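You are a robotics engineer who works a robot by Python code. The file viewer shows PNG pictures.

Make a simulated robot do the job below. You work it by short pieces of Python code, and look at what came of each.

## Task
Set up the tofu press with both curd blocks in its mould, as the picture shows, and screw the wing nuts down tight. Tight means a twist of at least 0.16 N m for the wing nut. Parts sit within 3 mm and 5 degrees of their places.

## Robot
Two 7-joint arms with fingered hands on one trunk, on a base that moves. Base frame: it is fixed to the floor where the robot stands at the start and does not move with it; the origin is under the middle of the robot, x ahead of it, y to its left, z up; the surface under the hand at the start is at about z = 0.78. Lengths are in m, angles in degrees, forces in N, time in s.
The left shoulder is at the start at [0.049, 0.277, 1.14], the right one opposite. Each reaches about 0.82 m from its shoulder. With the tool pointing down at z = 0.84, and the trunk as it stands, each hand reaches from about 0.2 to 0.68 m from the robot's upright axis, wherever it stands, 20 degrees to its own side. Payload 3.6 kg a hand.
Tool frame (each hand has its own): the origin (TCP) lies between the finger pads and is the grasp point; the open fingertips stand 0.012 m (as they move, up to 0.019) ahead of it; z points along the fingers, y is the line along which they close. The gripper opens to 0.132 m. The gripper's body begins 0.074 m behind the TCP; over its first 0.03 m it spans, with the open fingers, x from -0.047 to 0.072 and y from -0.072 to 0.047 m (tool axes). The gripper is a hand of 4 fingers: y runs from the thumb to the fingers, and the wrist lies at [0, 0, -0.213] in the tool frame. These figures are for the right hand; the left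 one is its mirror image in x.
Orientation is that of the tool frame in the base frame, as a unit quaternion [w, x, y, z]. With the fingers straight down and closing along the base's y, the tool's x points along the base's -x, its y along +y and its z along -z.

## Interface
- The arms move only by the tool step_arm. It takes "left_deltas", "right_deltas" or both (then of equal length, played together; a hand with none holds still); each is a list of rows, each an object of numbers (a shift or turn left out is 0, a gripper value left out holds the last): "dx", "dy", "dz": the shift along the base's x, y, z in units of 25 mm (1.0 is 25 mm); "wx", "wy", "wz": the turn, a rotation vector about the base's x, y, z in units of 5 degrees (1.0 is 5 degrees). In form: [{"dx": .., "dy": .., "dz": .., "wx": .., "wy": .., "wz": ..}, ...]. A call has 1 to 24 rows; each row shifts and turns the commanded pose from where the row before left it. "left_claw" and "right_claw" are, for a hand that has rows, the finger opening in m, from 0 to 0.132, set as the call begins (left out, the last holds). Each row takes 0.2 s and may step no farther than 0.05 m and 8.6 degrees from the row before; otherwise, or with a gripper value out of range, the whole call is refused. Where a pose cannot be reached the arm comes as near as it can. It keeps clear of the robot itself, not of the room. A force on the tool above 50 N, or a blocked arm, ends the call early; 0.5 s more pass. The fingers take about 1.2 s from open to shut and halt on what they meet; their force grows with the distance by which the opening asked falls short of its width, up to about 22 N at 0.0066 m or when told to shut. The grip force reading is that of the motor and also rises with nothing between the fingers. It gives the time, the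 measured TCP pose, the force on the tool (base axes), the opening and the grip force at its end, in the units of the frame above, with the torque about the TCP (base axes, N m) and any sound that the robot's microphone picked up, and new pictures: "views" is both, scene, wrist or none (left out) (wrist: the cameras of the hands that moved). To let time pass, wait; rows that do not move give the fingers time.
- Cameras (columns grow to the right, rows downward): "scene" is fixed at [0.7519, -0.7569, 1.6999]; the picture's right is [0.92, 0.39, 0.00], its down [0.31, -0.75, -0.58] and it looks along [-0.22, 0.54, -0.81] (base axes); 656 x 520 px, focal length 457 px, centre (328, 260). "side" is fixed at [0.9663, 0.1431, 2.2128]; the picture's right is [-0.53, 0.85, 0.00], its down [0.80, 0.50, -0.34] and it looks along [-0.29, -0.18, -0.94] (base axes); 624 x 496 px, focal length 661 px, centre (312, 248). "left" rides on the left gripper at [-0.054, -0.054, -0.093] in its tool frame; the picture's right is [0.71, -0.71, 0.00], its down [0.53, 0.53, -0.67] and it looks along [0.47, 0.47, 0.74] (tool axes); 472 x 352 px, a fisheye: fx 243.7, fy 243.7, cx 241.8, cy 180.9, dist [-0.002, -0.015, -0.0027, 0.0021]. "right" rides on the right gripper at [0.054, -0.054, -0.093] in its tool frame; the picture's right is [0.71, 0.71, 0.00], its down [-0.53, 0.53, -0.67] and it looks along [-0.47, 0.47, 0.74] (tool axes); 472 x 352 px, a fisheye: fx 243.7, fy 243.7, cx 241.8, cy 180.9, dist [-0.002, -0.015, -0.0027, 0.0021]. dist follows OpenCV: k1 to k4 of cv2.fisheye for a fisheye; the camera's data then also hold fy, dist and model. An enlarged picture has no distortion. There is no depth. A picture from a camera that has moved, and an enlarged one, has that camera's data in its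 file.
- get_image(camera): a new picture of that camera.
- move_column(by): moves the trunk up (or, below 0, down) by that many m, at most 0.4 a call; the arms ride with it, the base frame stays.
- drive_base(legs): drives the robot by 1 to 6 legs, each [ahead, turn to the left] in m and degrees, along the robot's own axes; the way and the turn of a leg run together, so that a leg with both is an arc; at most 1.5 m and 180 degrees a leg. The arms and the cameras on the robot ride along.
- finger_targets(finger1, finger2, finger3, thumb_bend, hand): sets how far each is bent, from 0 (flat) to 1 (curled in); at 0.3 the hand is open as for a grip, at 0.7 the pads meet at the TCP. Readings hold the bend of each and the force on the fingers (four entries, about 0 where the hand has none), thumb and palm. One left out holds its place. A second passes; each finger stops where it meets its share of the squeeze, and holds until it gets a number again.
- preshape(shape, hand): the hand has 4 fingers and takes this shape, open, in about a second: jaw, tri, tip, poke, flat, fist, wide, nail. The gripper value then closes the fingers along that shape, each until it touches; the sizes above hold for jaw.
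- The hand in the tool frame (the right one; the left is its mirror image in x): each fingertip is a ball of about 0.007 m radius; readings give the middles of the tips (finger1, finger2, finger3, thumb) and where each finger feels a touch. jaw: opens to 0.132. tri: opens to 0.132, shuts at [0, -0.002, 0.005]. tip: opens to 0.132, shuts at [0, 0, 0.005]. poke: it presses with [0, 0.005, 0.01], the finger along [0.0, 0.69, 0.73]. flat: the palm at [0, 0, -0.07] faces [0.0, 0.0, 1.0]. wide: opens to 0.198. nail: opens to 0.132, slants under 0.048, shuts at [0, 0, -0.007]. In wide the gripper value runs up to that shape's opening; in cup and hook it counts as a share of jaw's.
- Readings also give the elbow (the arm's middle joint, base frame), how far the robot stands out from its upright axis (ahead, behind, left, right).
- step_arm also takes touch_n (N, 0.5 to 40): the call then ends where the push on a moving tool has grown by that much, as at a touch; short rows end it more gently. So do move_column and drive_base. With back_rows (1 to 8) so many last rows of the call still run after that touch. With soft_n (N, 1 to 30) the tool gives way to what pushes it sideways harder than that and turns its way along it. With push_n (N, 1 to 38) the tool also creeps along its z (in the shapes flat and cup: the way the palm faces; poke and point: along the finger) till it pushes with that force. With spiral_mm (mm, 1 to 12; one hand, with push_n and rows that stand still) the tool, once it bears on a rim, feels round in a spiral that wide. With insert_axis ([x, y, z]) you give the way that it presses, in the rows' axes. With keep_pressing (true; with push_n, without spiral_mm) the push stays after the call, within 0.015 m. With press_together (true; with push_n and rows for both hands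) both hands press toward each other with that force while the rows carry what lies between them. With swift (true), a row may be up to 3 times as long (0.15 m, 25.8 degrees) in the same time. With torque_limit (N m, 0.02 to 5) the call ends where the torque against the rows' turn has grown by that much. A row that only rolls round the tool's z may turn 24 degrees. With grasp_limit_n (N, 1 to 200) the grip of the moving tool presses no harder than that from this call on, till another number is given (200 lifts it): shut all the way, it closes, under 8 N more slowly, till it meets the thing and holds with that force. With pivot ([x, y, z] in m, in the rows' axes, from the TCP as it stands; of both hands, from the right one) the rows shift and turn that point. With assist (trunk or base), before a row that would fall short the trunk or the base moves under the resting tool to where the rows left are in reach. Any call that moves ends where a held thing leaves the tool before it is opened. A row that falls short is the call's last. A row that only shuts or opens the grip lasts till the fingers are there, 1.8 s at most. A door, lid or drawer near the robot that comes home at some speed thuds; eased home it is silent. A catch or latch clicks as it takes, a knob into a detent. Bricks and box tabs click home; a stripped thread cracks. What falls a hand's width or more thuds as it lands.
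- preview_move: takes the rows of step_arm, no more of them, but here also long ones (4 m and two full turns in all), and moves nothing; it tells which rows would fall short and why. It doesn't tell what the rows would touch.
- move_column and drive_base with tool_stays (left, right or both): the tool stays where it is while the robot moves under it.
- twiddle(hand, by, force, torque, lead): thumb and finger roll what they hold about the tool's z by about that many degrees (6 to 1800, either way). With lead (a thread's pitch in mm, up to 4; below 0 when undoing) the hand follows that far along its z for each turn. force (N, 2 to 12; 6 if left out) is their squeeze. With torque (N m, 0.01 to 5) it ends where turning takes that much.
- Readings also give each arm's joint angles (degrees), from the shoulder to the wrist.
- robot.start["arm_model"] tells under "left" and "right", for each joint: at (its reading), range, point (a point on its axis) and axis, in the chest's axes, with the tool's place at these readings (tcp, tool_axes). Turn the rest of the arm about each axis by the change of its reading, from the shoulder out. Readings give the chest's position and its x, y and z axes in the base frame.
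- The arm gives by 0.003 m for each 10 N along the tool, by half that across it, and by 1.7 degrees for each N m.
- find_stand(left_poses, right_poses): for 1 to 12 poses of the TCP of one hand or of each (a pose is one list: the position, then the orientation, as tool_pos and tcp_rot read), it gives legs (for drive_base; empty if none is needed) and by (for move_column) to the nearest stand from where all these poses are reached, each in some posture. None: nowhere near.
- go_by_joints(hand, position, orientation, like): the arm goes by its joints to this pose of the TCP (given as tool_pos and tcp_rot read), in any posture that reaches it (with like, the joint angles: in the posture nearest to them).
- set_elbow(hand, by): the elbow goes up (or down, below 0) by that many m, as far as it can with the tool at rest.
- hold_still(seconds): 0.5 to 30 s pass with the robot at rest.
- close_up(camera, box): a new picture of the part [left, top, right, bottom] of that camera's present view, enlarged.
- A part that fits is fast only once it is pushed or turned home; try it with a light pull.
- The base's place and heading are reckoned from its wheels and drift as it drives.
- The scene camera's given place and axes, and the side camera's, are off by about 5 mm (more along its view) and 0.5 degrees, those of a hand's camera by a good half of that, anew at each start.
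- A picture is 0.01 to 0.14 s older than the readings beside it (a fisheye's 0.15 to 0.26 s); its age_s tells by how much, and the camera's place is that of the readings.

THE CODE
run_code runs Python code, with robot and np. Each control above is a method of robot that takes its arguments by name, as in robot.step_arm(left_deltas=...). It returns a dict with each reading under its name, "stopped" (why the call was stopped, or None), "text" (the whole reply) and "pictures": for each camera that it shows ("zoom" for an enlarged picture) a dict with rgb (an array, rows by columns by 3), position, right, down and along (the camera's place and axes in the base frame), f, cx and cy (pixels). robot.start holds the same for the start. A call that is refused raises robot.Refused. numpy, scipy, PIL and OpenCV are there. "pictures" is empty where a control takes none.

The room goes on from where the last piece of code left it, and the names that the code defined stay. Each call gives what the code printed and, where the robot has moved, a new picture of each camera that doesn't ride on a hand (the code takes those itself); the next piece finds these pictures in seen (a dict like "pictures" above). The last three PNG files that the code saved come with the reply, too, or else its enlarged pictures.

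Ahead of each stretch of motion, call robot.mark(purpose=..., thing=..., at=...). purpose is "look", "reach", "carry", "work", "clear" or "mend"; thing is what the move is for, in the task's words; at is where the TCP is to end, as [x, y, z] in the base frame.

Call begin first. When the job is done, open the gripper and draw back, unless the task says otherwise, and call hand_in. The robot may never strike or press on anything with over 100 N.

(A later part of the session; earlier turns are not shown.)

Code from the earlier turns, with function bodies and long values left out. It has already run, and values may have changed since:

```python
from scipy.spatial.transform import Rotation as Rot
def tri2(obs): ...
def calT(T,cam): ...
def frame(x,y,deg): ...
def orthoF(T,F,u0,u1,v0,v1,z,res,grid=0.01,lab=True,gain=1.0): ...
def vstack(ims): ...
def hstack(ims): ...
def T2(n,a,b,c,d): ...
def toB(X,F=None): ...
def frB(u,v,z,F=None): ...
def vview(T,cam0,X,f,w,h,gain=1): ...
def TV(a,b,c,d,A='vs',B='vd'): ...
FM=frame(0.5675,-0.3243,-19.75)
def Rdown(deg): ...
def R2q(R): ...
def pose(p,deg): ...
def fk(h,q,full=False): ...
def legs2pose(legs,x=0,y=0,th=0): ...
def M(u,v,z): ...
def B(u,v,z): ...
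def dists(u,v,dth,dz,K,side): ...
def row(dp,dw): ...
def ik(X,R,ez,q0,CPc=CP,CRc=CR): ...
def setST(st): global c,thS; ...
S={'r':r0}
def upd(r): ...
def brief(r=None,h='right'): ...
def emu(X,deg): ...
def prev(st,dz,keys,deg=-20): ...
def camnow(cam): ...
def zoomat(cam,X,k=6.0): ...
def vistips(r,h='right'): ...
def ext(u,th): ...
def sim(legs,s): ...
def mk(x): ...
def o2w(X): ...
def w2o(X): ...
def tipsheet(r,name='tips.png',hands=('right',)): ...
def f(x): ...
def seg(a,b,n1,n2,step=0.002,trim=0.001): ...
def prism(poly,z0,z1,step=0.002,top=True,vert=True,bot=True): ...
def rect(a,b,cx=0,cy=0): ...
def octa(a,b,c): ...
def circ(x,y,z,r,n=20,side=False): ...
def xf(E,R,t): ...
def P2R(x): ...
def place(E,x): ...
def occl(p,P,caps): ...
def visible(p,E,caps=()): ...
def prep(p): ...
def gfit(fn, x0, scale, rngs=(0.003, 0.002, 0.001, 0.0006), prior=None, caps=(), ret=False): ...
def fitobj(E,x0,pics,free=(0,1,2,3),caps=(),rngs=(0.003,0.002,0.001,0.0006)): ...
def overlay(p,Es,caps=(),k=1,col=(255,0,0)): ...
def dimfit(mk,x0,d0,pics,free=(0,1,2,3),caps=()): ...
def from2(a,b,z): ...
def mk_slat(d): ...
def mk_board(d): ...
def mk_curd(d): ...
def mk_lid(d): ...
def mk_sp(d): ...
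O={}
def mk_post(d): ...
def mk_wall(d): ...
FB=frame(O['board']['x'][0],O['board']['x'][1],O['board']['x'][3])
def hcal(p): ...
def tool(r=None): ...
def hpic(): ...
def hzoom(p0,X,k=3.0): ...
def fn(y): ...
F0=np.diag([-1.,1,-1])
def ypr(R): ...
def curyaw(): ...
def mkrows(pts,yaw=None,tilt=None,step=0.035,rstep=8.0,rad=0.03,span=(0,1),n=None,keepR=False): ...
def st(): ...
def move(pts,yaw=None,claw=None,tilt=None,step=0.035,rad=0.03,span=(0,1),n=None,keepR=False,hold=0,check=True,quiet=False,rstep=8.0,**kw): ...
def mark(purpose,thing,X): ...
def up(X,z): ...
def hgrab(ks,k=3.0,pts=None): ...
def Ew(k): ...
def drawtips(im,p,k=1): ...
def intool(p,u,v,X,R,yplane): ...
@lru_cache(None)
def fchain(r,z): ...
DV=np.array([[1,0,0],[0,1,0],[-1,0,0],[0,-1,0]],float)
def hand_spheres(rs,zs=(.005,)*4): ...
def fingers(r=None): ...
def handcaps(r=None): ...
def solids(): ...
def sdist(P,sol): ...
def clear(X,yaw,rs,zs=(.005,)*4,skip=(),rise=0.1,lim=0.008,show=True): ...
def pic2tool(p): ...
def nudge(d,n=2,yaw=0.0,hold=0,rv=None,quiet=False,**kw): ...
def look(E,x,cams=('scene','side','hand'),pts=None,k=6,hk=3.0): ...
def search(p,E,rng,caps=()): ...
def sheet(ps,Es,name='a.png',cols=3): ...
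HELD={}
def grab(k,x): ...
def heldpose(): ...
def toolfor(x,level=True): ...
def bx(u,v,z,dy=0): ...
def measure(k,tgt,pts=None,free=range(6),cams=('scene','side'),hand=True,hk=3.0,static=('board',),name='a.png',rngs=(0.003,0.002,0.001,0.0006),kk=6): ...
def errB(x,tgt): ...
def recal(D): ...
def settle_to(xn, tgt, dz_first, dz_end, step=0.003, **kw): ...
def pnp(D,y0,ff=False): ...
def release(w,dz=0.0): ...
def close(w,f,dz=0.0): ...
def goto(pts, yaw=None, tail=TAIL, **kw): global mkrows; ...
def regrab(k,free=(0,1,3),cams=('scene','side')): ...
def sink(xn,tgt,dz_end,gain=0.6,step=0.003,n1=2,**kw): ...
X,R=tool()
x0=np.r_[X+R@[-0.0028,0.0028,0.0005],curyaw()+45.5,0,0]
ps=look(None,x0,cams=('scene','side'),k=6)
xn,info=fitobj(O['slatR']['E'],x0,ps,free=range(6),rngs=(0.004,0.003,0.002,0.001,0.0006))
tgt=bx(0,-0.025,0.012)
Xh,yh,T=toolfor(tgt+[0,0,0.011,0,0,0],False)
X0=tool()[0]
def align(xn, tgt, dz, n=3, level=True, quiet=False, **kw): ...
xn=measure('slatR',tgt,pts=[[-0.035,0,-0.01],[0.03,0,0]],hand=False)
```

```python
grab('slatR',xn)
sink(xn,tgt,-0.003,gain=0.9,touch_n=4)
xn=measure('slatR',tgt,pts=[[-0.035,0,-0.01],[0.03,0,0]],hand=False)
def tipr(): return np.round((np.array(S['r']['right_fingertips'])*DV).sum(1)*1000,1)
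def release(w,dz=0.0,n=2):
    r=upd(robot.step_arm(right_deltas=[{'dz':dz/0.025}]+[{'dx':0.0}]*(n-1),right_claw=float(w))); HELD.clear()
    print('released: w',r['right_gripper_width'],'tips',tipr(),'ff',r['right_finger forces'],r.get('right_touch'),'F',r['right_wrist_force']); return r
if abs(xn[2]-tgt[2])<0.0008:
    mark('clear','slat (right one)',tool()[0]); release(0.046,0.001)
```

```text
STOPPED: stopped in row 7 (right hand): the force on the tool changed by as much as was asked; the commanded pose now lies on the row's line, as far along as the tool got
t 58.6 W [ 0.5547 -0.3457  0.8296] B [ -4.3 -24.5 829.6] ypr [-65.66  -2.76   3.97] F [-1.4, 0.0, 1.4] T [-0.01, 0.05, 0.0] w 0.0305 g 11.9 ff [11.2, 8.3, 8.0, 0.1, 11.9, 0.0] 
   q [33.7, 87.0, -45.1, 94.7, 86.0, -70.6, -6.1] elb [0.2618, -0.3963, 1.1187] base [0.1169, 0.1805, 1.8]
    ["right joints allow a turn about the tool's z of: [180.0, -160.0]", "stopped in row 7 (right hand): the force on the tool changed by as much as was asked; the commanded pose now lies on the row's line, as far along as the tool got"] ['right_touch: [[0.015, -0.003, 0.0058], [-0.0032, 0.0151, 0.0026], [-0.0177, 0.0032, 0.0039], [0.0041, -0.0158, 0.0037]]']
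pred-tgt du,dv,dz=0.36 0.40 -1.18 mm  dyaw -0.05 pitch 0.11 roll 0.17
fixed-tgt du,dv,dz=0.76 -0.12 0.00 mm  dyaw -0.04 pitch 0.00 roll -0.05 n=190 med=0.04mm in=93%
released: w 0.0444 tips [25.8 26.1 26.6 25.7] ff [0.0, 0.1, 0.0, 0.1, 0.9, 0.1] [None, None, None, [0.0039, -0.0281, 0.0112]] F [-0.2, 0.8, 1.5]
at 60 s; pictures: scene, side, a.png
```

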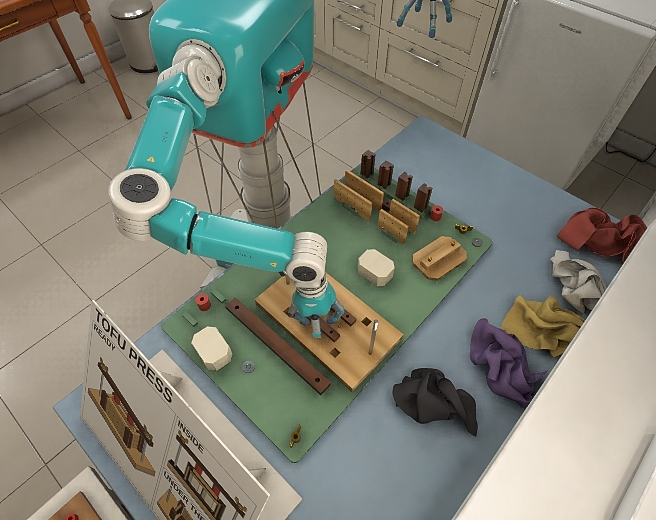

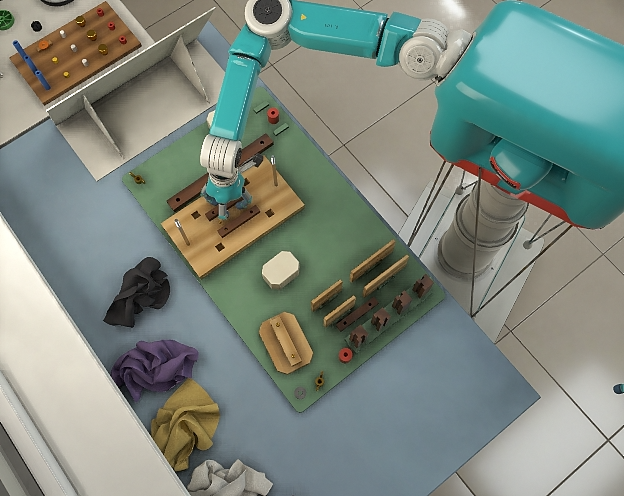

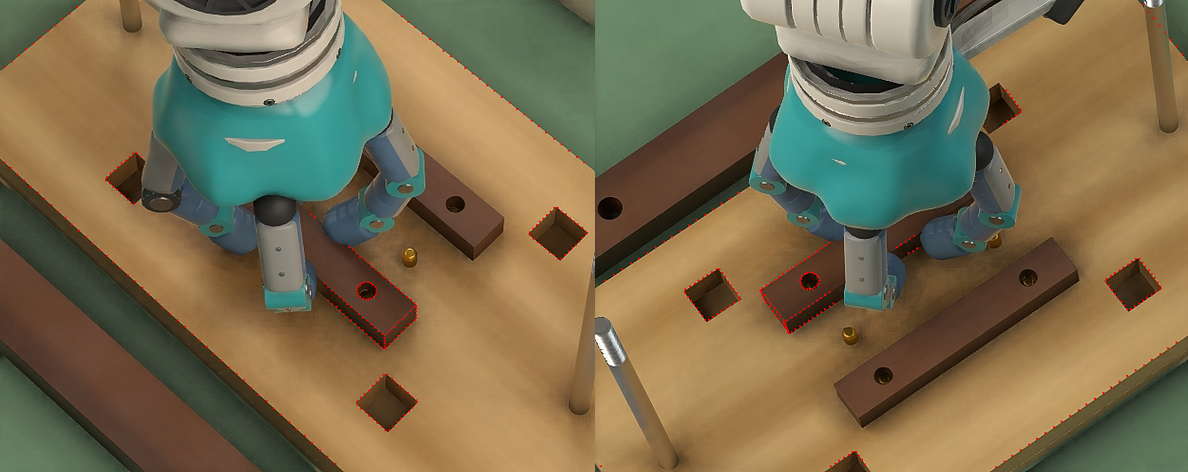

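```python
O['slatR']['x']=xn.copy()
X0=tool()[0]; G=O['P3']['x'][:3]
mark('reach','corner post',up(G,0.8715))
goto([up(X0,0.90),up(G,0.93),up(G,0.889)],yaw=-19.6,span=(0.15,0.85),step=0.035,rad=0.03); print(tipr())
def handpose(statics,pts,hk=2.5):
    # true tool pose from the hand camera against parts at rest
    h0,hp=hgrab(None,hk,pts); Es=np.vstack([Ew(k) for k in statics]); base=[hcal(p) for p in hp]; X,R=tool()
    def mv(p,y):
        q=dict(p); Q=Rot.from_rotvec(y[3:]).as_matrix(); q['position']=X+Q@(p['position']-X)+y[:3]
        for a in ('right','down','along'): q[a]=Q@p[a]
        return q
    y,info=gfit(lambda y:[(mv(p,y),Es) for p in base],np.zeros(6),[.001]*3+[.003]*3,rngs=(0.003,0.002,0.001,0.0006),prior=[.002]*3+[.004]*3)
    ps=[mv(p,y) for p in base]; print('hand-cam shift',np.round(y[:3]*1000,2),np.round(np.degrees(y[3:]),2),info); return X+y[:3],ps,Es
Xt,ps,Es=handpose(['P1','P2','P3','P4','slat3'],[O[k]['x'][:3] for k in ('P2','P3','slat3')])
print('true err',np.round((toB(Xt)-toB(G))*1000,1)); sheet(ps,[Es])
```

```text
t 64.5 W [0.6065 0.0844 0.8876] B [-109.4  395.7  887.6] ypr [-19.8    0.11  -0.02] F [-0.1, 0.5, 0.1] T [0.0, 0.0, 0.01] w 0.0462 g 0.1 ff [0.0, 0.0, 0.0, 0.0, 0.1, 0.0] 
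   q [71.8, 32.6, -58.6, 88.9, 75.7, -98.2, -2.4] elb [0.471, -0.1658, 1.0678] base [0.1169, 0.1805, 1.8]
    ["right joints allow a turn about the tool's z of: [180.0, -170.0]"] []
   err [ 0.4 -2.8 -1.4]
[29.3 28.8 29.  29.1]
hand-cam shift [-0.13  0.36  0.81] [-0.2  -0.23  0.1 ] n=1116 med=0.07mm in=94%
true err [ 0.2 -2.5 15.1]
at 65 s; pictures: scene, side, a.png
```

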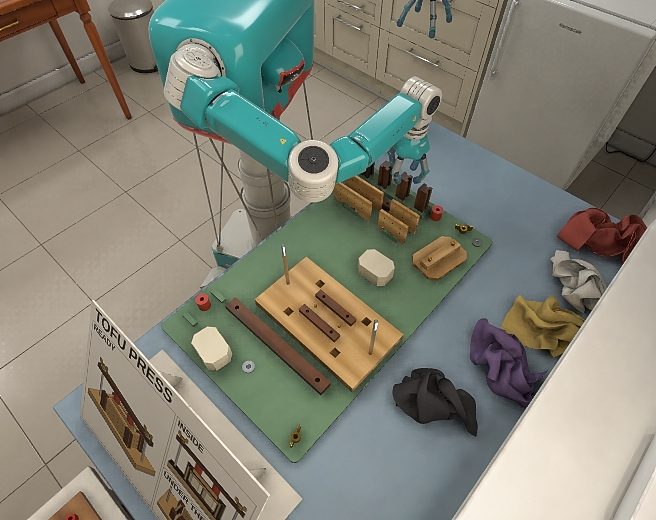

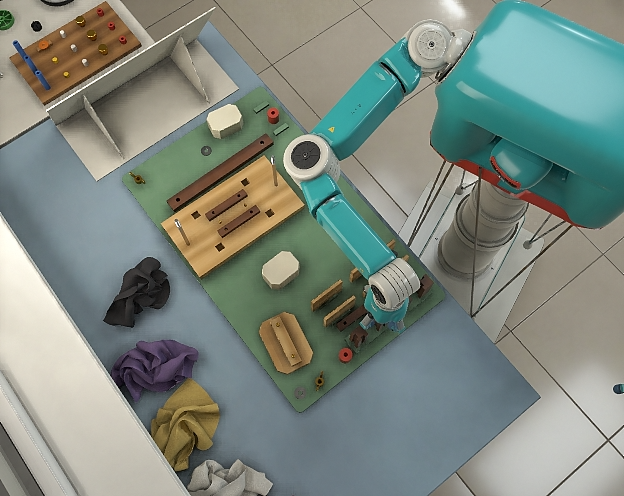

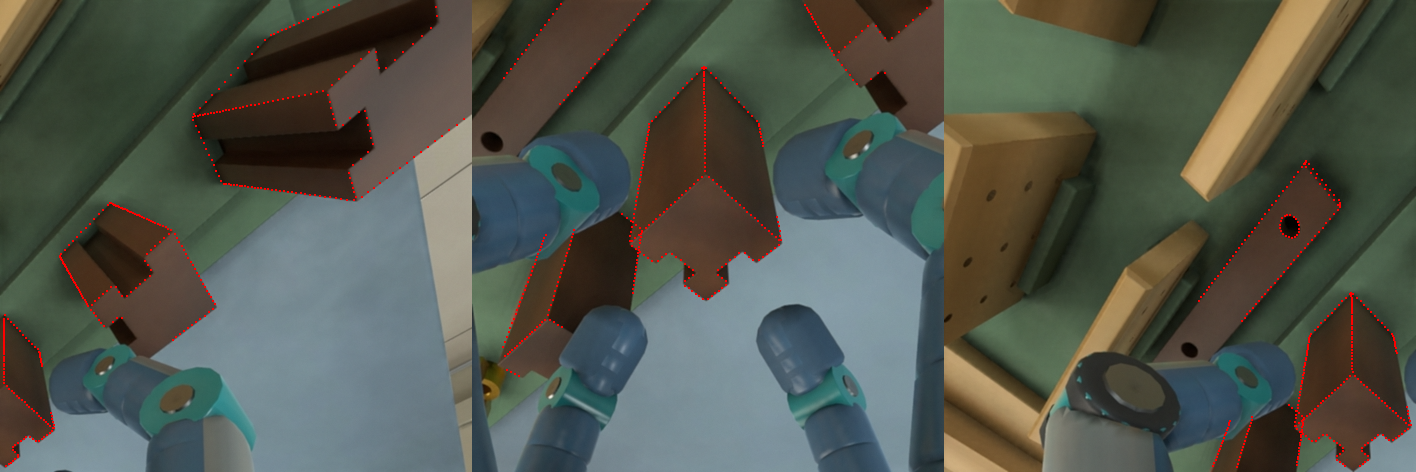

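```python
def descend(Xt,Gz,n1=2,step=0.004,first=0.004,yaw=0.0,**kw):
    d=np.array(Gz)-Xt; lat=np.array([d[0],d[1],0])
    rows=[row((lat+[0,0,-first])/n1,[0,0,np.radians(yaw)/n1])]*n1; tot=d[2]+first
    n2=max(1,int(np.ceil(-tot/step))); rows+=[row([0,0,tot/n2],[0,0,0])]*n2+[{'dx':0.0}]
    r=upd(robot.step_arm(right_deltas=rows,**kw)); curyaw(); st(); print('   err',np.round((toB(tool()[0])-toB(Gz))*1000,1),'tips',tipr()); return r
r=descend(Xt,up(G,0.871),right_claw=0.034,touch_n=3)
if not r.get('stopped'):
    close(0.012,12); print(tipr())
    xn,ps=regrab('P3',free=range(6)); sheet(ps,[place(O['P3']['E'],xn)])
```

```text
t 66.1 W [0.6067 0.0902 0.8717] B [-111.3  401.2  871.7] ypr [-19.8    0.13   0.09] F [-0.5, 0.0, 0.1] T [0.0, -0.02, -0.02] w 0.0349 g 0.0 ff [0.1, 0.1, 0.0, 0.1, 0.0, 0.0] 
   q [70.8, 31.5, -59.6, 87.6, 74.3, -96.6, -2.9] elb [0.4671, -0.1637, 1.0599] base [0.1169, 0.1805, 1.8]
    ["right joints allow a turn about the tool's z of: [180.0, -170.0]"] []
   err [-1.5  2.7  0.7] tips [23.9 23.7 24.1 23.7]
t 68.0 W [0.6066 0.0898 0.8718] B [-111.3  400.8  871.8] ypr [-19.8    0.11  -0.02] F [-0.8, -0.6, -1.3] T [0.0, 0.03, 0.05] w 0.0217 g 11.5 ff [11.2, 14.1, 13.8, 0.0, 11.8, 0.0] 
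   q [70.8, 31.5, -59.6, 87.6, 74.3, -96.7, -2.9] elb [0.4671, -0.1637, 1.0599] base [0.1169, 0.1805, 1.8]
    ["right joints allow a turn about the tool's z of: [180.0, -170.0]"] ['right_mean force: [-0.21, -0.24, 0.08]', 'right_touch: [[0.0129, -0.0003, 0.0047], [0.0008, 0.0123, 0.0031], [-0.0117, -0.0018, 0.003], [-0.0006, -0.0128, 0.0047]]']
[16.3 13.1 13.1 15.5]
moved du,dv,dz=-0.10 2.31 1.63 mm  dyaw -0.19 pitch -0.67 roll -1.20 n=159 med=0.04mm in=94%
in hand [-1.3  0.  -3.1] 0.0
at 68 s; pictures: scene, side, a.png
```

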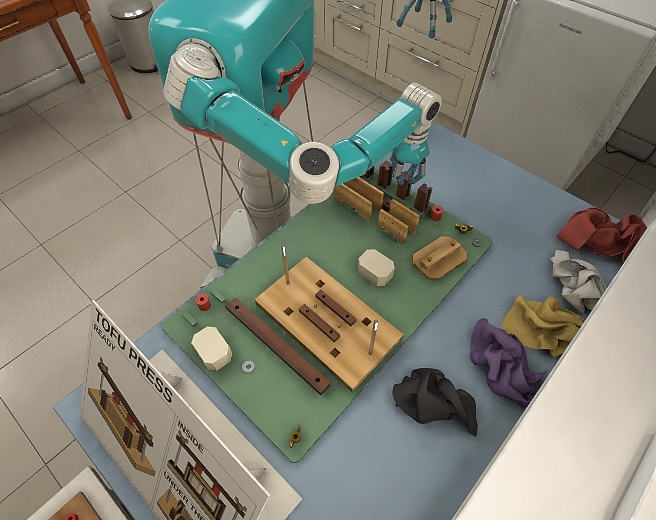

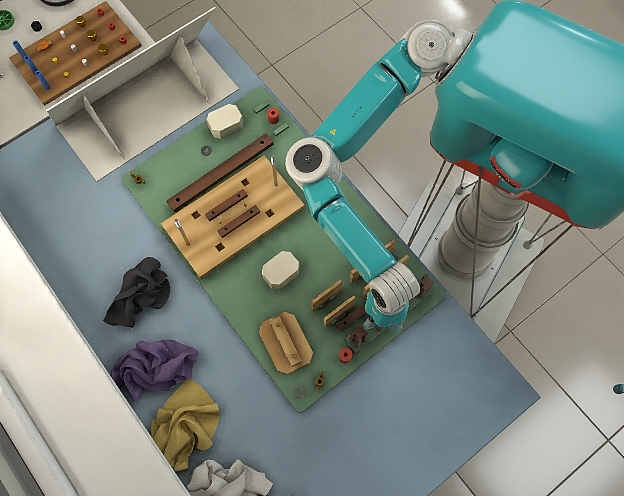

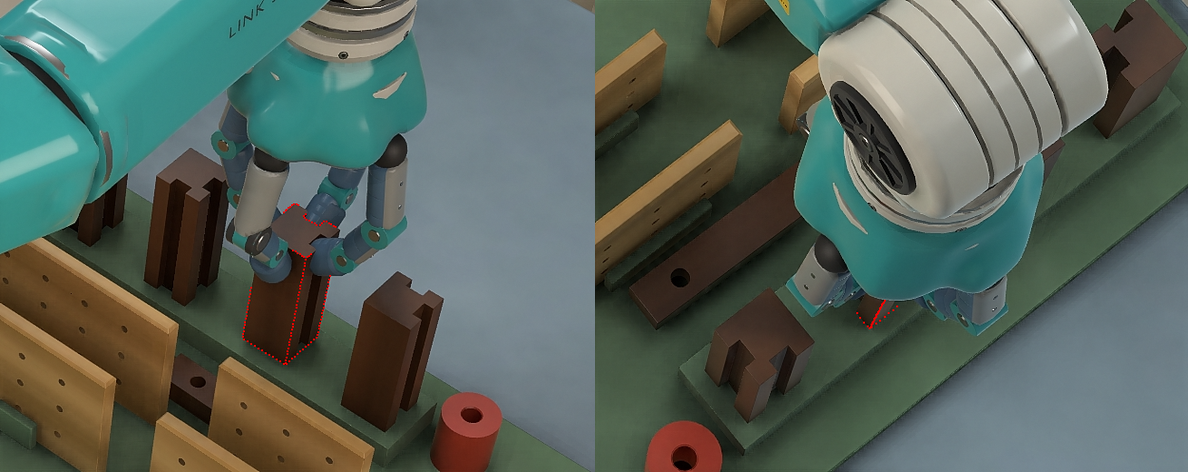

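```python
HELD['R']=np.eye(3).T@F0; HELD['t']=np.array([-0.0012,0.0012,-0.003])
tgt=bx(-0.069,-0.049,0.070); Xh,yh,T=toolfor(tgt+[0,0,0.022,0,0,0],False)
mark('carry','corner post',toolfor(tgt,False)[0])
X0=tool()[0]
r=nudge([0,-0.001,0.02],n=4,quiet=True); print(r['right_wrist_force'])
goto([up(X0,0.975),B(-0.04,0.10,0.975),up(Xh,0.965),Xh],yaw=yh,span=(0.15,0.85),step=0.035,rad=0.03)
a=tool()[0]; upd(robot.hold_still(seconds=1.0)); print('drift',np.round((toB(tool()[0])-toB(a))*1000,1))
xn=measure('P3',tgt,pts=[[0,0,-0.05]],hand=True,hk=3.5)
```

```text
[-0.6, -0.1, 0.2]
t 75.3 W [ 0.4823 -0.3465  0.9039] B [-71.7 -51.1 903.9] ypr [-20.84  -0.13  -0.09] F [-0.4, 0.1, -0.5] T [-0.04, 0.0, 0.02] w 0.023 g 11.7 ff [12.2, 14.6, 15.3, 0.0, 12.7, 0.0] 
   q [41.9, 106.5, -55.1, 108.7, 101.3, -70.3, -51.9] elb [0.2105, -0.3971, 1.2087] base [0.1169, 0.1805, 1.8]
    ["right joints allow a turn about the tool's z of: [220.0, -120.0]"] ['right_touch: [[0.012, -0.0004, 0.0036], [0.0019, 0.0129, 0.0031], [-0.0129, -0.002, 0.0025], [0.0001, -0.0121, 0.0037]]']
   err [-1.5 -0.9 -2.2]
drift [0.2 0.3 0.1]
pred-tgt du,dv,dz=-1.26 -0.64 19.88 mm  dyaw 0.08 pitch -0.13 roll -0.09
fixed-tgt du,dv,dz=-1.66 -1.31 20.99 mm  dyaw -0.24 pitch -0.74 roll -0.56 n=185 med=0.06mm in=93%
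at 76 s; pictures: scene, side, a.png
```

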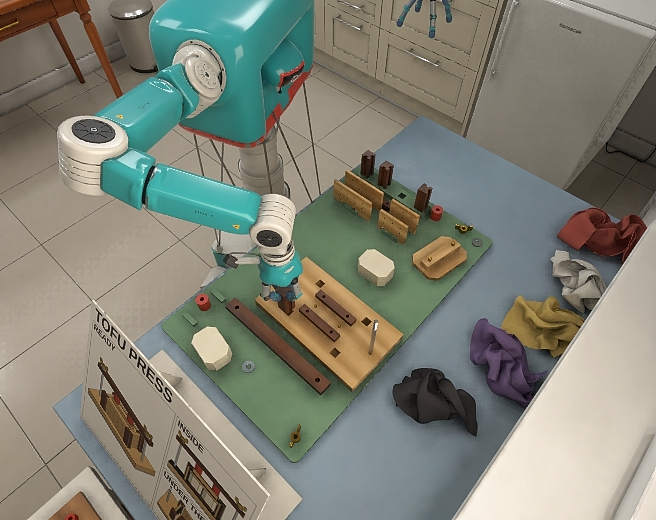

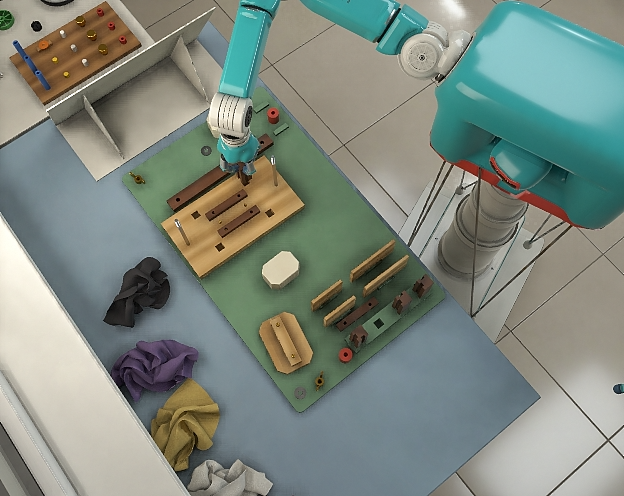

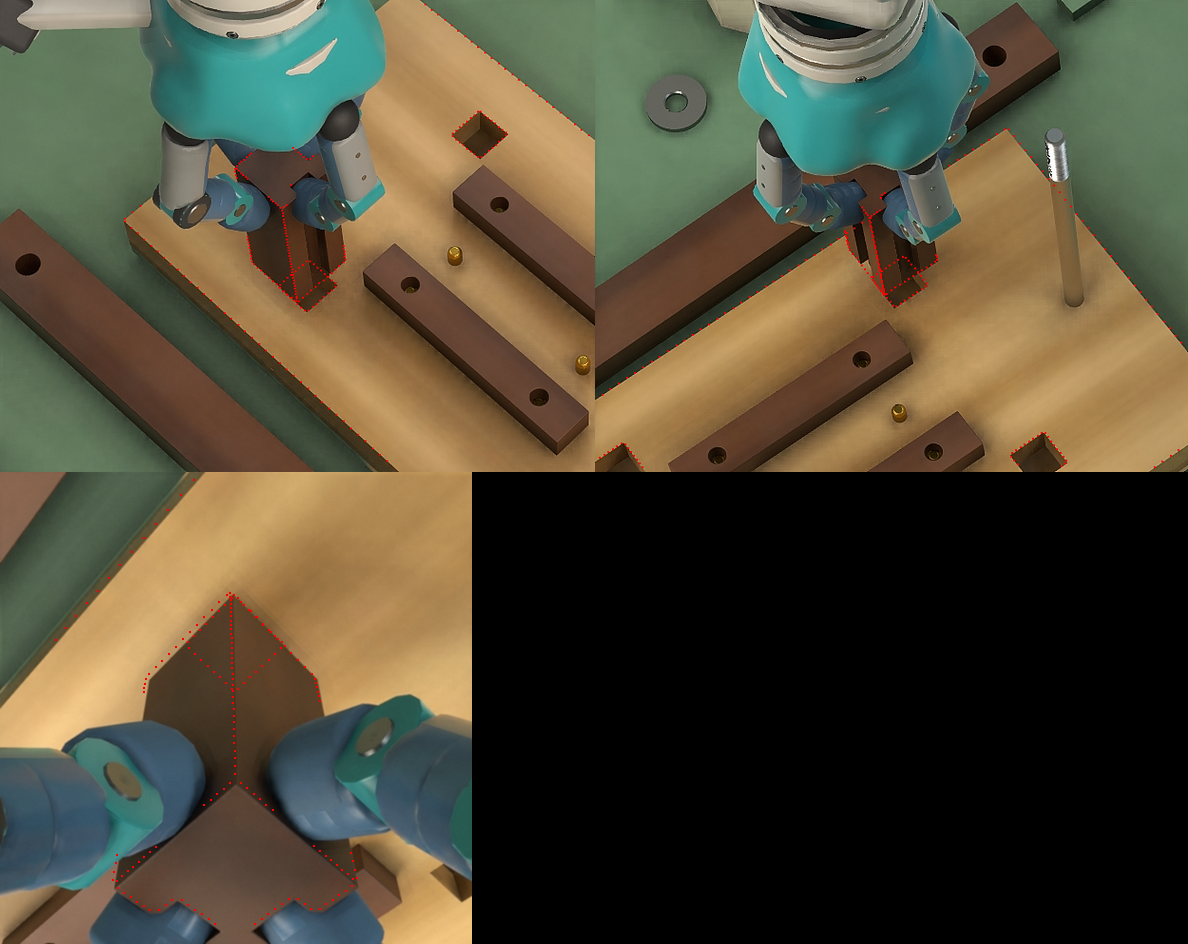

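```python
def tiperr(x,tgt,p):
    d=x[:3]+P2R(x)@np.array(p,float)-(tgt[:3]+P2R(tgt)@np.array(p,float)); return np.array([d@FB[1],d@FB[2],d[2]])
grab('P3',xn)
align(xn,tgt,0.0145,n=3)
xn=measure('P3',tgt,pts=[[0,0,-0.05]],hand=False); print('tip',np.round(1000*tiperr(xn,tgt,[0,0,-0.08]),2))
```

```text
t 77.6 W [ 0.4845 -0.3457  0.8974] B [-69.9 -49.6 897.4] ypr [-20.61   0.71   0.69] F [-0.3, 0.1, -0.4] T [-0.03, 0.0, 0.02] w 0.023 g 11.9 ff [12.2, 14.7, 15.3, 0.1, 12.7, 0.0] 
   q [41.6, 105.4, -55.3, 107.4, 101.9, -70.3, -52.8] elb [0.2121, -0.3985, 1.2047] base [0.1169, 0.1805, 1.8]
    ["right joints allow a turn about the tool's z of: [220.0, -120.0]"] ['right_touch: [[0.012, 0.0005, 0.0041], [0.0025, 0.0133, 0.0029], [-0.0124, -0.0011, 0.0038], [0.0001, -0.0115, 0.0043]]']
pred-tgt du,dv,dz=-0.04 -0.12 14.38 mm  dyaw -0.02 pitch 0.10 roll 0.21
fixed-tgt du,dv,dz=-0.20 -0.35 14.57 mm  dyaw -0.22 pitch 0.06 roll 0.23 n=178 med=0.05mm in=92%
tip [-0.28 -0.04 14.58]
at 78 s; pictures: scene, side, a.png
```

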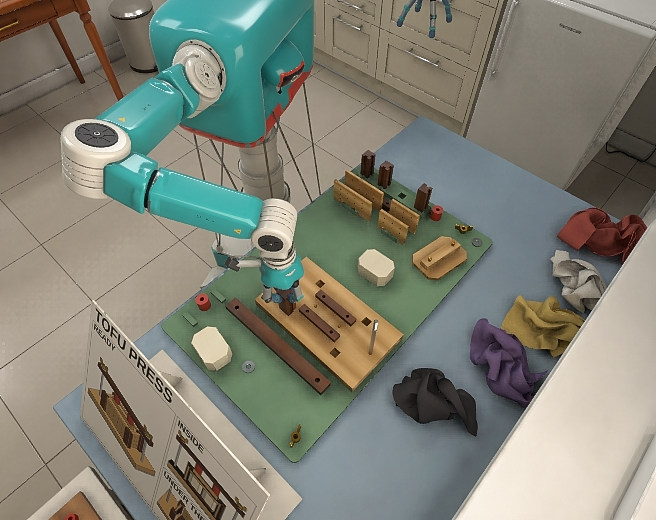

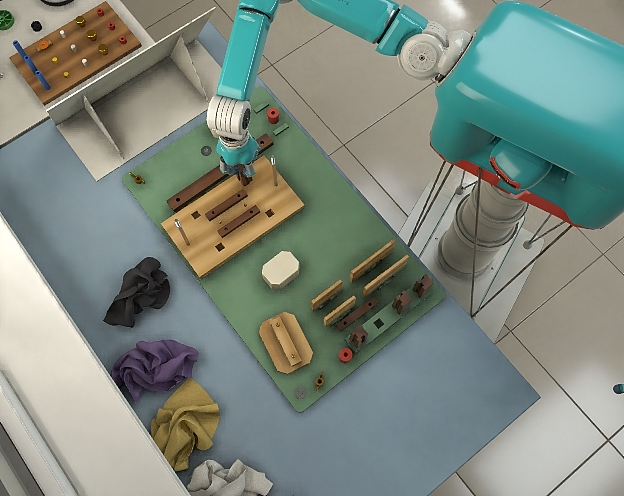

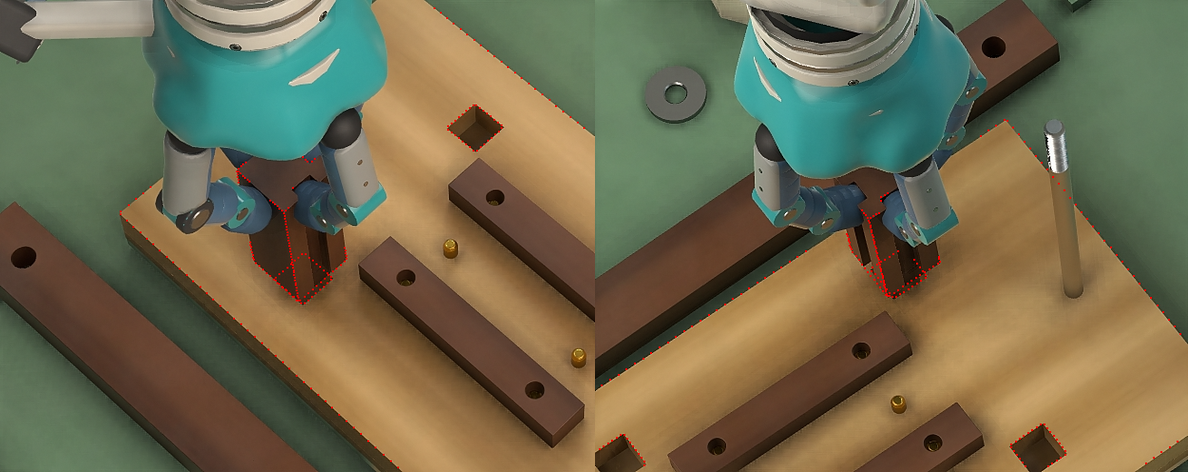

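```python
grab('P3',xn)
sink(xn,tgt,-0.003,gain=0.7,touch_n=5,step=0.0025)
xn=measure('P3',tgt,pts=[[0,0,-0.05]],hand=False); print('tip',np.round(1000*tiperr(xn,tgt,[0,0,-0.08]),2))
```

```text
STOPPED: stopped in row 10 (right hand): the force on the tool changed by as much as was asked; the commanded pose now lies on the row's line, as far along as the tool got
t 80.3 W [ 0.4843 -0.3443  0.8836] B [-70.6 -48.4 883.6] ypr [-20.27   0.55   0.48] F [-1.1, -0.5, 2.7] T [-0.02, 0.01, -0.01] w 0.0232 g 12.0 ff [12.9, 15.0, 15.1, 0.1, 13.0, 0.0] 
   q [40.5, 103.9, -55.9, 107.1, 100.2, -68.9, -52.6] elb [0.2198, -0.4004, 1.1974] base [0.1169, 0.1805, 1.8]
    ["right joints allow a turn about the tool's z of: [220.0, -120.0]", "stopped in row 10 (right hand): the force on the tool changed by as much as was asked; the commanded pose now lies on the row's line, as far along as the tool got"] ['right_touch: [[0.0121, -0.0003, 0.0042], [0.0018, 0.0114, 0.0036], [-0.0117, -0.002, 0.003], [0.0001, -0.0122, 0.0042]]']
pred-tgt du,dv,dz=-0.90 0.90 0.78 mm  dyaw 0.12 pitch -0.10 roll 0.02
fixed-tgt du,dv,dz=0.46 0.64 0.39 mm  dyaw 0.38 pitch 0.14 roll -0.50 n=178 med=0.06mm in=89%
tip [ 0.27 -0.06  0.39]
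at 80 s; pictures: scene, side, a.png
```

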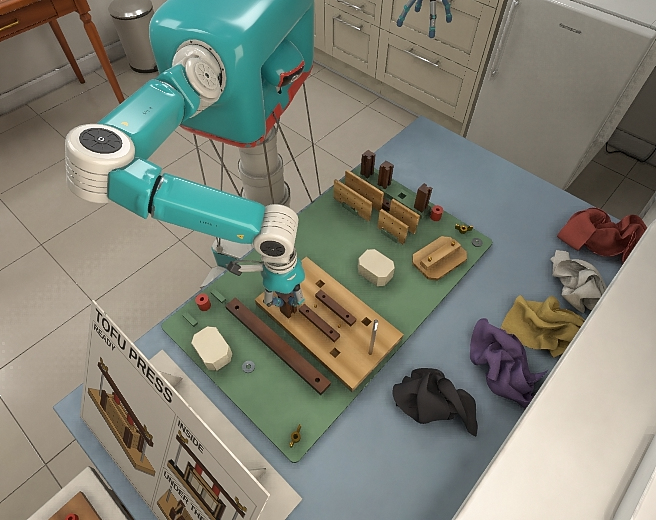

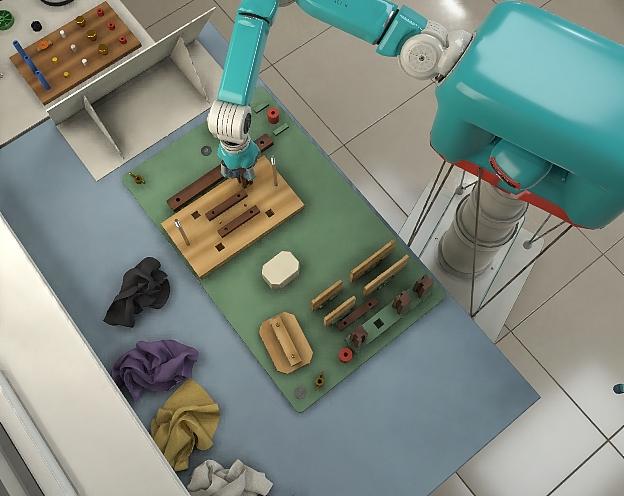

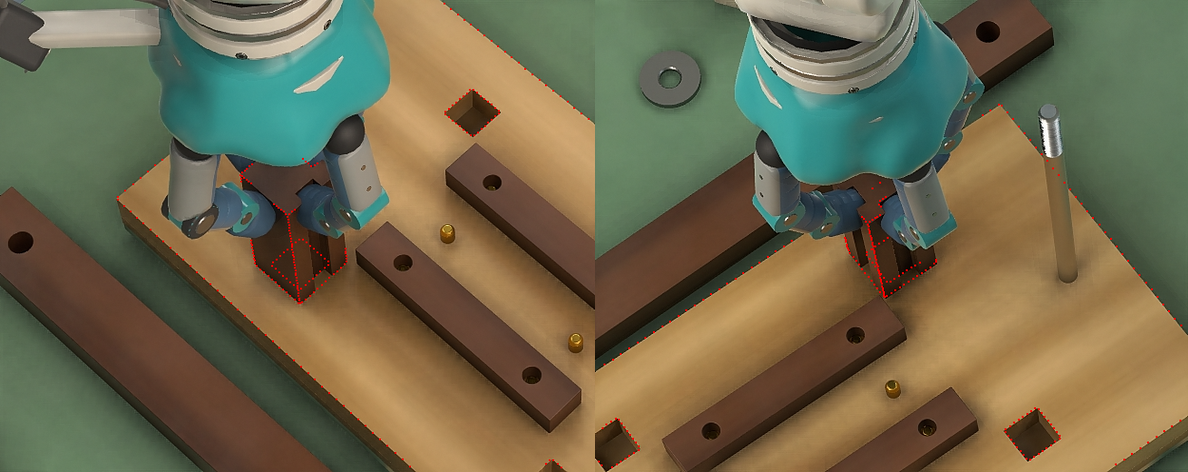

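```python
mark('work','corner post',tool()[0])
r=upd(robot.step_arm(right_deltas=[{'dx':0.0}]*3,push_n=10)); st()
xn=measure('P3',tgt,pts=[[0,0,-0.05]],hand=False)
```

```text
t 81.4 W [ 0.4852 -0.346   0.8826] B [-69.1 -49.6 882.6] ypr [-20.27   0.44   0.5 ] F [-3.0, -0.5, 9.5] T [-0.03, 0.04, 0.03] w 0.0237 g 11.9 ff [13.7, 15.0, 15.3, 0.1, 13.9, 0.0] 
   q [40.4, 103.8, -55.9, 106.9, 100.1, -68.7, -52.7] elb [0.218, -0.3995, 1.1956] base [0.1169, 0.1805, 1.8]
    ["right joints allow a turn about the tool's z of: [220.0, -120.0]"] ['right_mean force: [-1.78, -0.63, 7.83]', 'right_touch: [[0.0122, -0.0005, 0.0034], [0.0018, 0.0124, 0.0033], [-0.0122, -0.0022, 0.0028], [0.0003, -0.0115, 0.0038]]']
pred-tgt du,dv,dz=0.54 -0.37 -0.22 mm  dyaw 0.12 pitch -0.21 roll 0.05
fixed-tgt du,dv,dz=0.52 0.39 0.07 mm  dyaw 0.25 pitch 0.13 roll -0.21 n=180 med=0.06mm in=93%
at 81 s; pictures: scene, side, a.png
```

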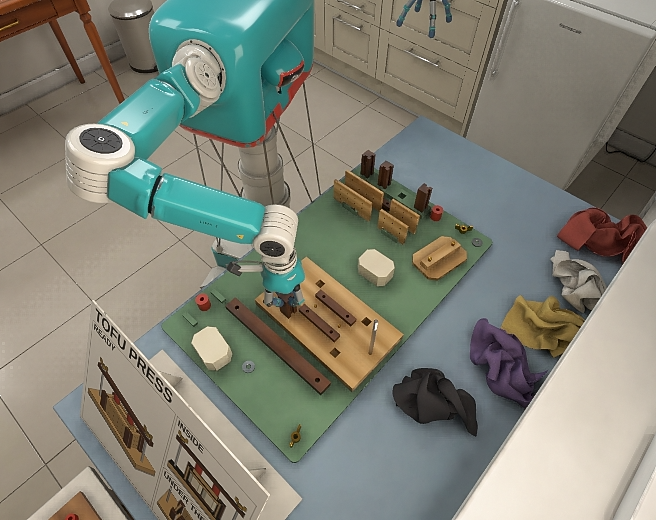

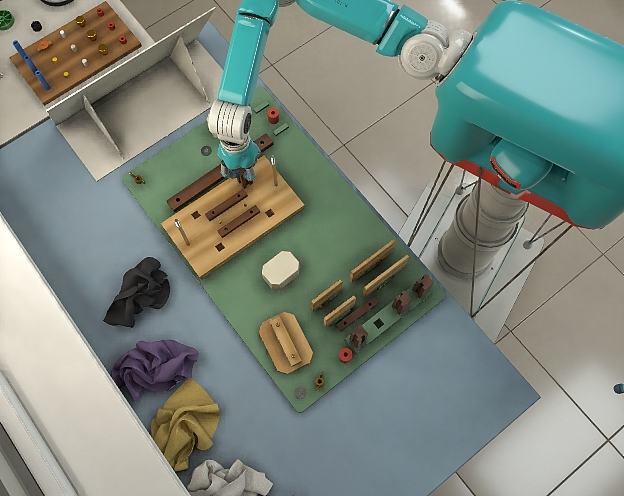

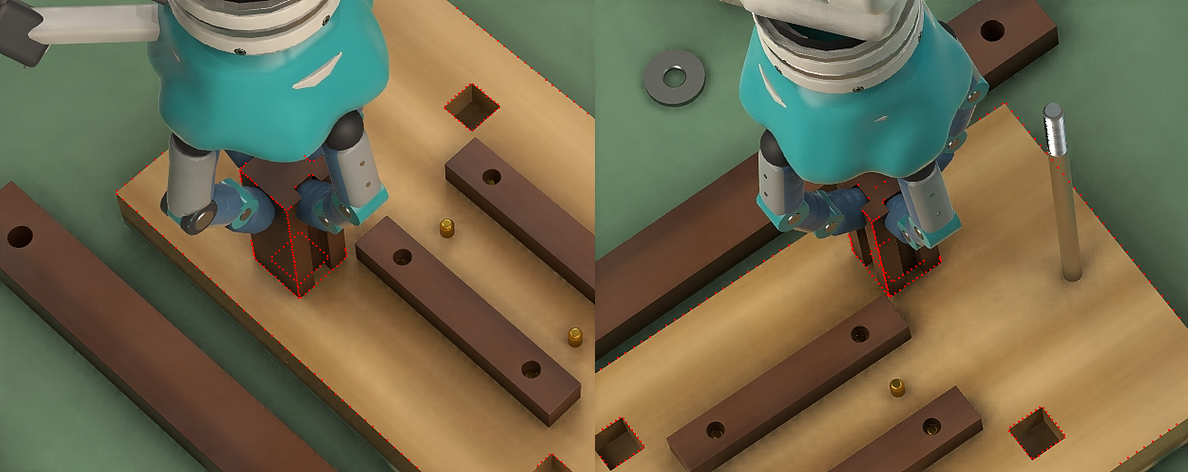

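```python
O['P3']['x']=xn.copy()
X0=tool()[0]; mark('clear','corner post',up(X0,0.92)); release(0.044,0.001)
assert max(S['r']['right_finger forces'])<0.3
G=O['P4']['x'][:3]; clear(up(G,0.867),-109.5,0.044)
mark('reach','corner post',up(G,0.867))
goto([up(X0,0.925),B(-0.03,0.06,0.935),up(G,0.93),up(G,0.889)],yaw=-109.5,span=(0.3,0.95),step=0.035,rad=0.03); print(tipr())
Xt,ps,Es=handpose(['P4','spL','slat3','P2'],[O[k]['x'][:3] for k in ('P4','spL','slat3')])
print('true err',np.round((toB(Xt)-toB(G))*1000,1)); sheet(ps,[Es])
```

```text
released: w 0.0402 tips [25.  23.4 22.7 26.8] ff [0.0, 0.0, 0.1, 0.0, 0.0, 0.0] None F [0.5, 0.4, -0.3]
{}
t 88.1 W [0.6624 0.0675 0.889 ] B [-51.1 399.8 889. ] ypr [-109.69   -0.09   -0.07] F [0.7, -0.5, 0.2] T [0.04, -0.04, 0.0] w 0.0437 g 0.1 ff [0.0, 0.0, 0.0, 0.0, 0.0, 0.0] 
   q [77.4, 32.3, -62.8, 74.1, 79.4, -93.8, 76.2] elb [0.4772, -0.1566, 1.0853] base [0.1169, 0.1805, 1.8]
    ["right joints allow a turn about the tool's z of: [100.0, -240.0]"] []
   err [-1.3  0.  -0. ]
[28.9 29.  29.5 28.6]
hand-cam shift [-2.08  0.07  0.51] [-0.39  0.18  0.16] n=750 med=0.07mm in=90%
true err [-3.3 -0.6 16.2]
at 88 s; pictures: scene, side, a.png
```

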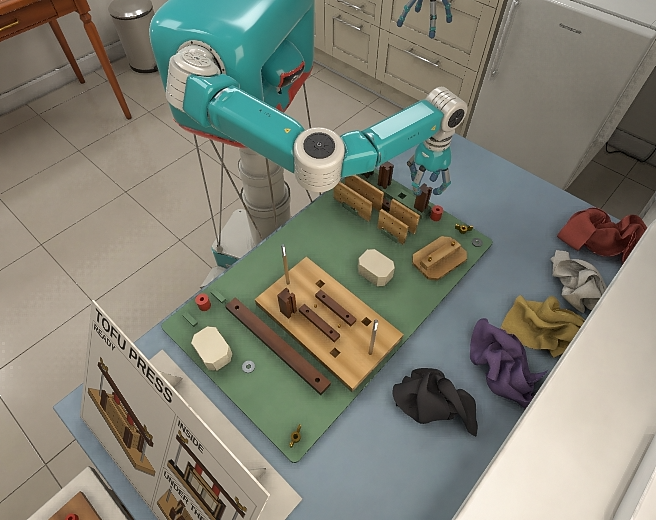

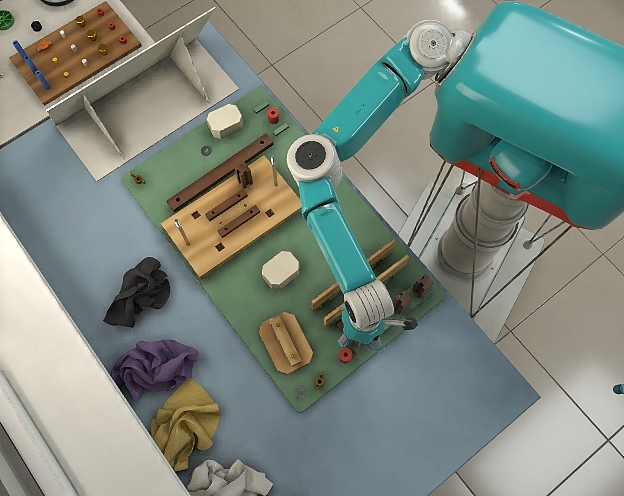

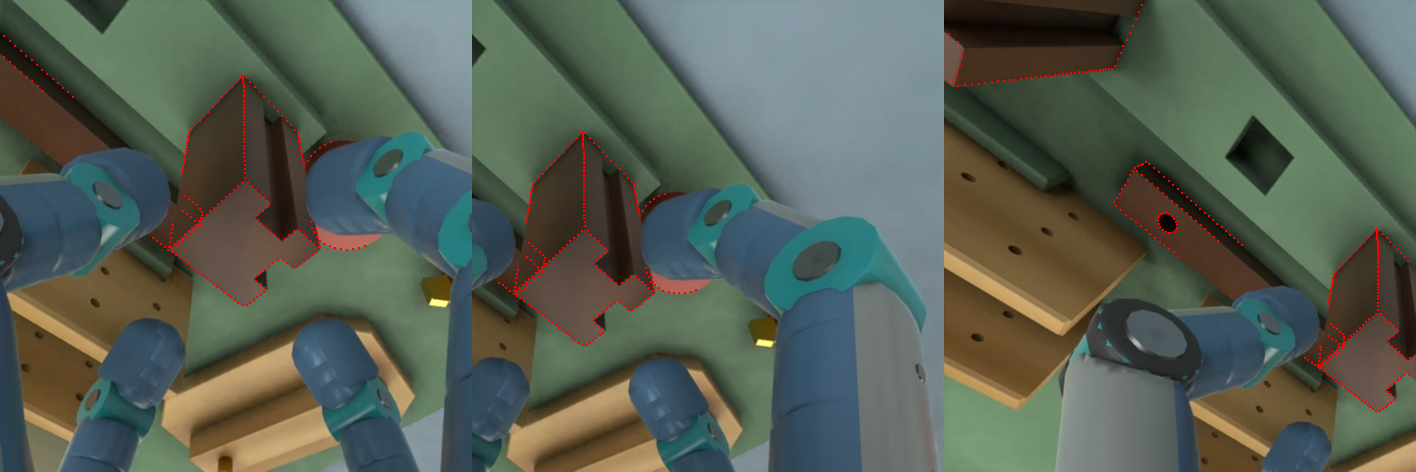

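```python
Xm=(Xt+tool()[0])/2
r=descend(Xm,up(G-0.0008*FM[1]-0.0008*FM[2],0.867),step=0.006)
close(0.012,12); print(tipr())
xn,ps=regrab('P4',free=range(6))
def carry_post(k,u,v,dy,via):
    global tgt
    HELD['R']=Rdown(curyaw()).T@P2R([0,0,0,HELD['dy']+curyaw(),0,0]) 
    tgt=bx(u,v,0.070,dy); Xh,yh,T=toolfor(tgt+[0,0,0.022,0,0,0],False); print('yaw',yh)
    mark('carry','corner post',toolfor(tgt,False)[0])
    X0=tool()[0]; zt=X0[2]+0.1
    goto([up(X0,X0[2]+0.03),up(X0,zt)]+[up(p,zt) for p in via]+[up(Xh,zt-0.012),Xh],yaw=yh,span=(0.2,0.85),step=0.035,rad=0.03)
    x=measure(k,tgt,pts=[[0,0,-0.05]],hand=False,rngs=(0.004,0.003,0.002,0.001,0.0006)); print('tip',np.round(1000*tiperr(x,tgt,[0,0,-0.08]),2)); grab(k,x); return x
xn=carry_post('P4',0.069,-0.049,90,[B(0.035,0.08,0)])
```

```text
t 89.9 W [0.664  0.066  0.8661] B [-49.1 399.  866.1] ypr [-109.63    0.      0.  ] F [0.2, 0.8, 0.0] T [-0.01, 0.0, -0.02] w 0.0437 g 0.2 ff [0.0, 0.0, 0.1, 0.0, 0.1, 0.1] 
   q [75.5, 31.4, -63.6, 73.1, 77.7, -91.7, 75.6] elb [0.4728, -0.1523, 1.0803] base [0.1169, 0.1805, 1.8]
    ["right joints allow a turn about the tool's z of: [100.0, -240.0]"] []
   err [ 1.5  0.  -0.9] tips [28.9 29.  29.5 28.6]
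t 91.8 W [0.6639 0.0658 0.8661] B [-49.1 398.8 866.1] ypr [-109.63   -0.12   -0.23] F [-1.2, -0.1, 0.9] T [0.03, 0.02, 0.0] w 0.0189 g 11.1 ff [12.5, 13.5, 12.1, 0.0, 12.5, 0.0] 
   q [75.4, 31.4, -63.6, 73.2, 77.8, -91.8, 75.6] elb [0.4755, -0.1555, 1.0773] base [0.1169, 0.1805, 1.8]
    ["right joints allow a turn about the tool's z of: [100.0, -240.0]"] ['right_mean force: [-0.42, 0.19, 0.09]', 'right_touch: [[0.0133, -0.0026, 0.006], [-0.0007, 0.0134, 0.0034], [-0.0125, -0.0003, 0.0047], [0.001, -0.0127, 0.0054]]']
[14.9 12.2 17.9 16.1]
moved du,dv,dz=0.48 -1.27 0.79 mm  dyaw 1.43 pitch -0.16 roll 1.03 n=160 med=0.04mm in=96%
in hand [-0.3 -0.3 -8. ] 91.54
yaw -22.454929621095587
t 98.0 W [ 0.6133 -0.3929  0.9   ] B [ 67.3 -47.7 900. ] ypr [-22.37  -0.25  -0.07] F [0.0, 0.1, -0.7] T [0.01, 0.01, 0.04] w 0.0212 g 11.9 ff [13.1, 13.8, 12.9, 0.0, 13.1, 0.1] 
   q [54.3, 79.7, -51.6, 67.9, 90.4, -87.0, -65.9] elb [0.321, -0.3733, 1.1278] base [0.1169, 0.1805, 1.8]
    ["right joints allow a turn about the tool's z of: [230.0, -100.0]"] ['right_touch: [[0.013, -0.0026, 0.0055], [-0.002, 0.0134, 0.0048], [-0.013, 0.0003, 0.0046], [0.0001, -0.0122, 0.0036]]']
   err [-1.5  1.  -1.1]
pred-tgt du,dv,dz=-1.52 1.05 20.86 mm  dyaw 0.09 pitch 0.07 roll -0.25
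fixed-tgt du,dv,dz=-0.22 2.06 22.59 mm  dyaw -0.00 pitch 1.73 roll -0.27 n=153 med=0.04mm in=94%
tip [ 0.16 -0.36 22.62]
at 98 s; pictures: scene, side, a.png
```

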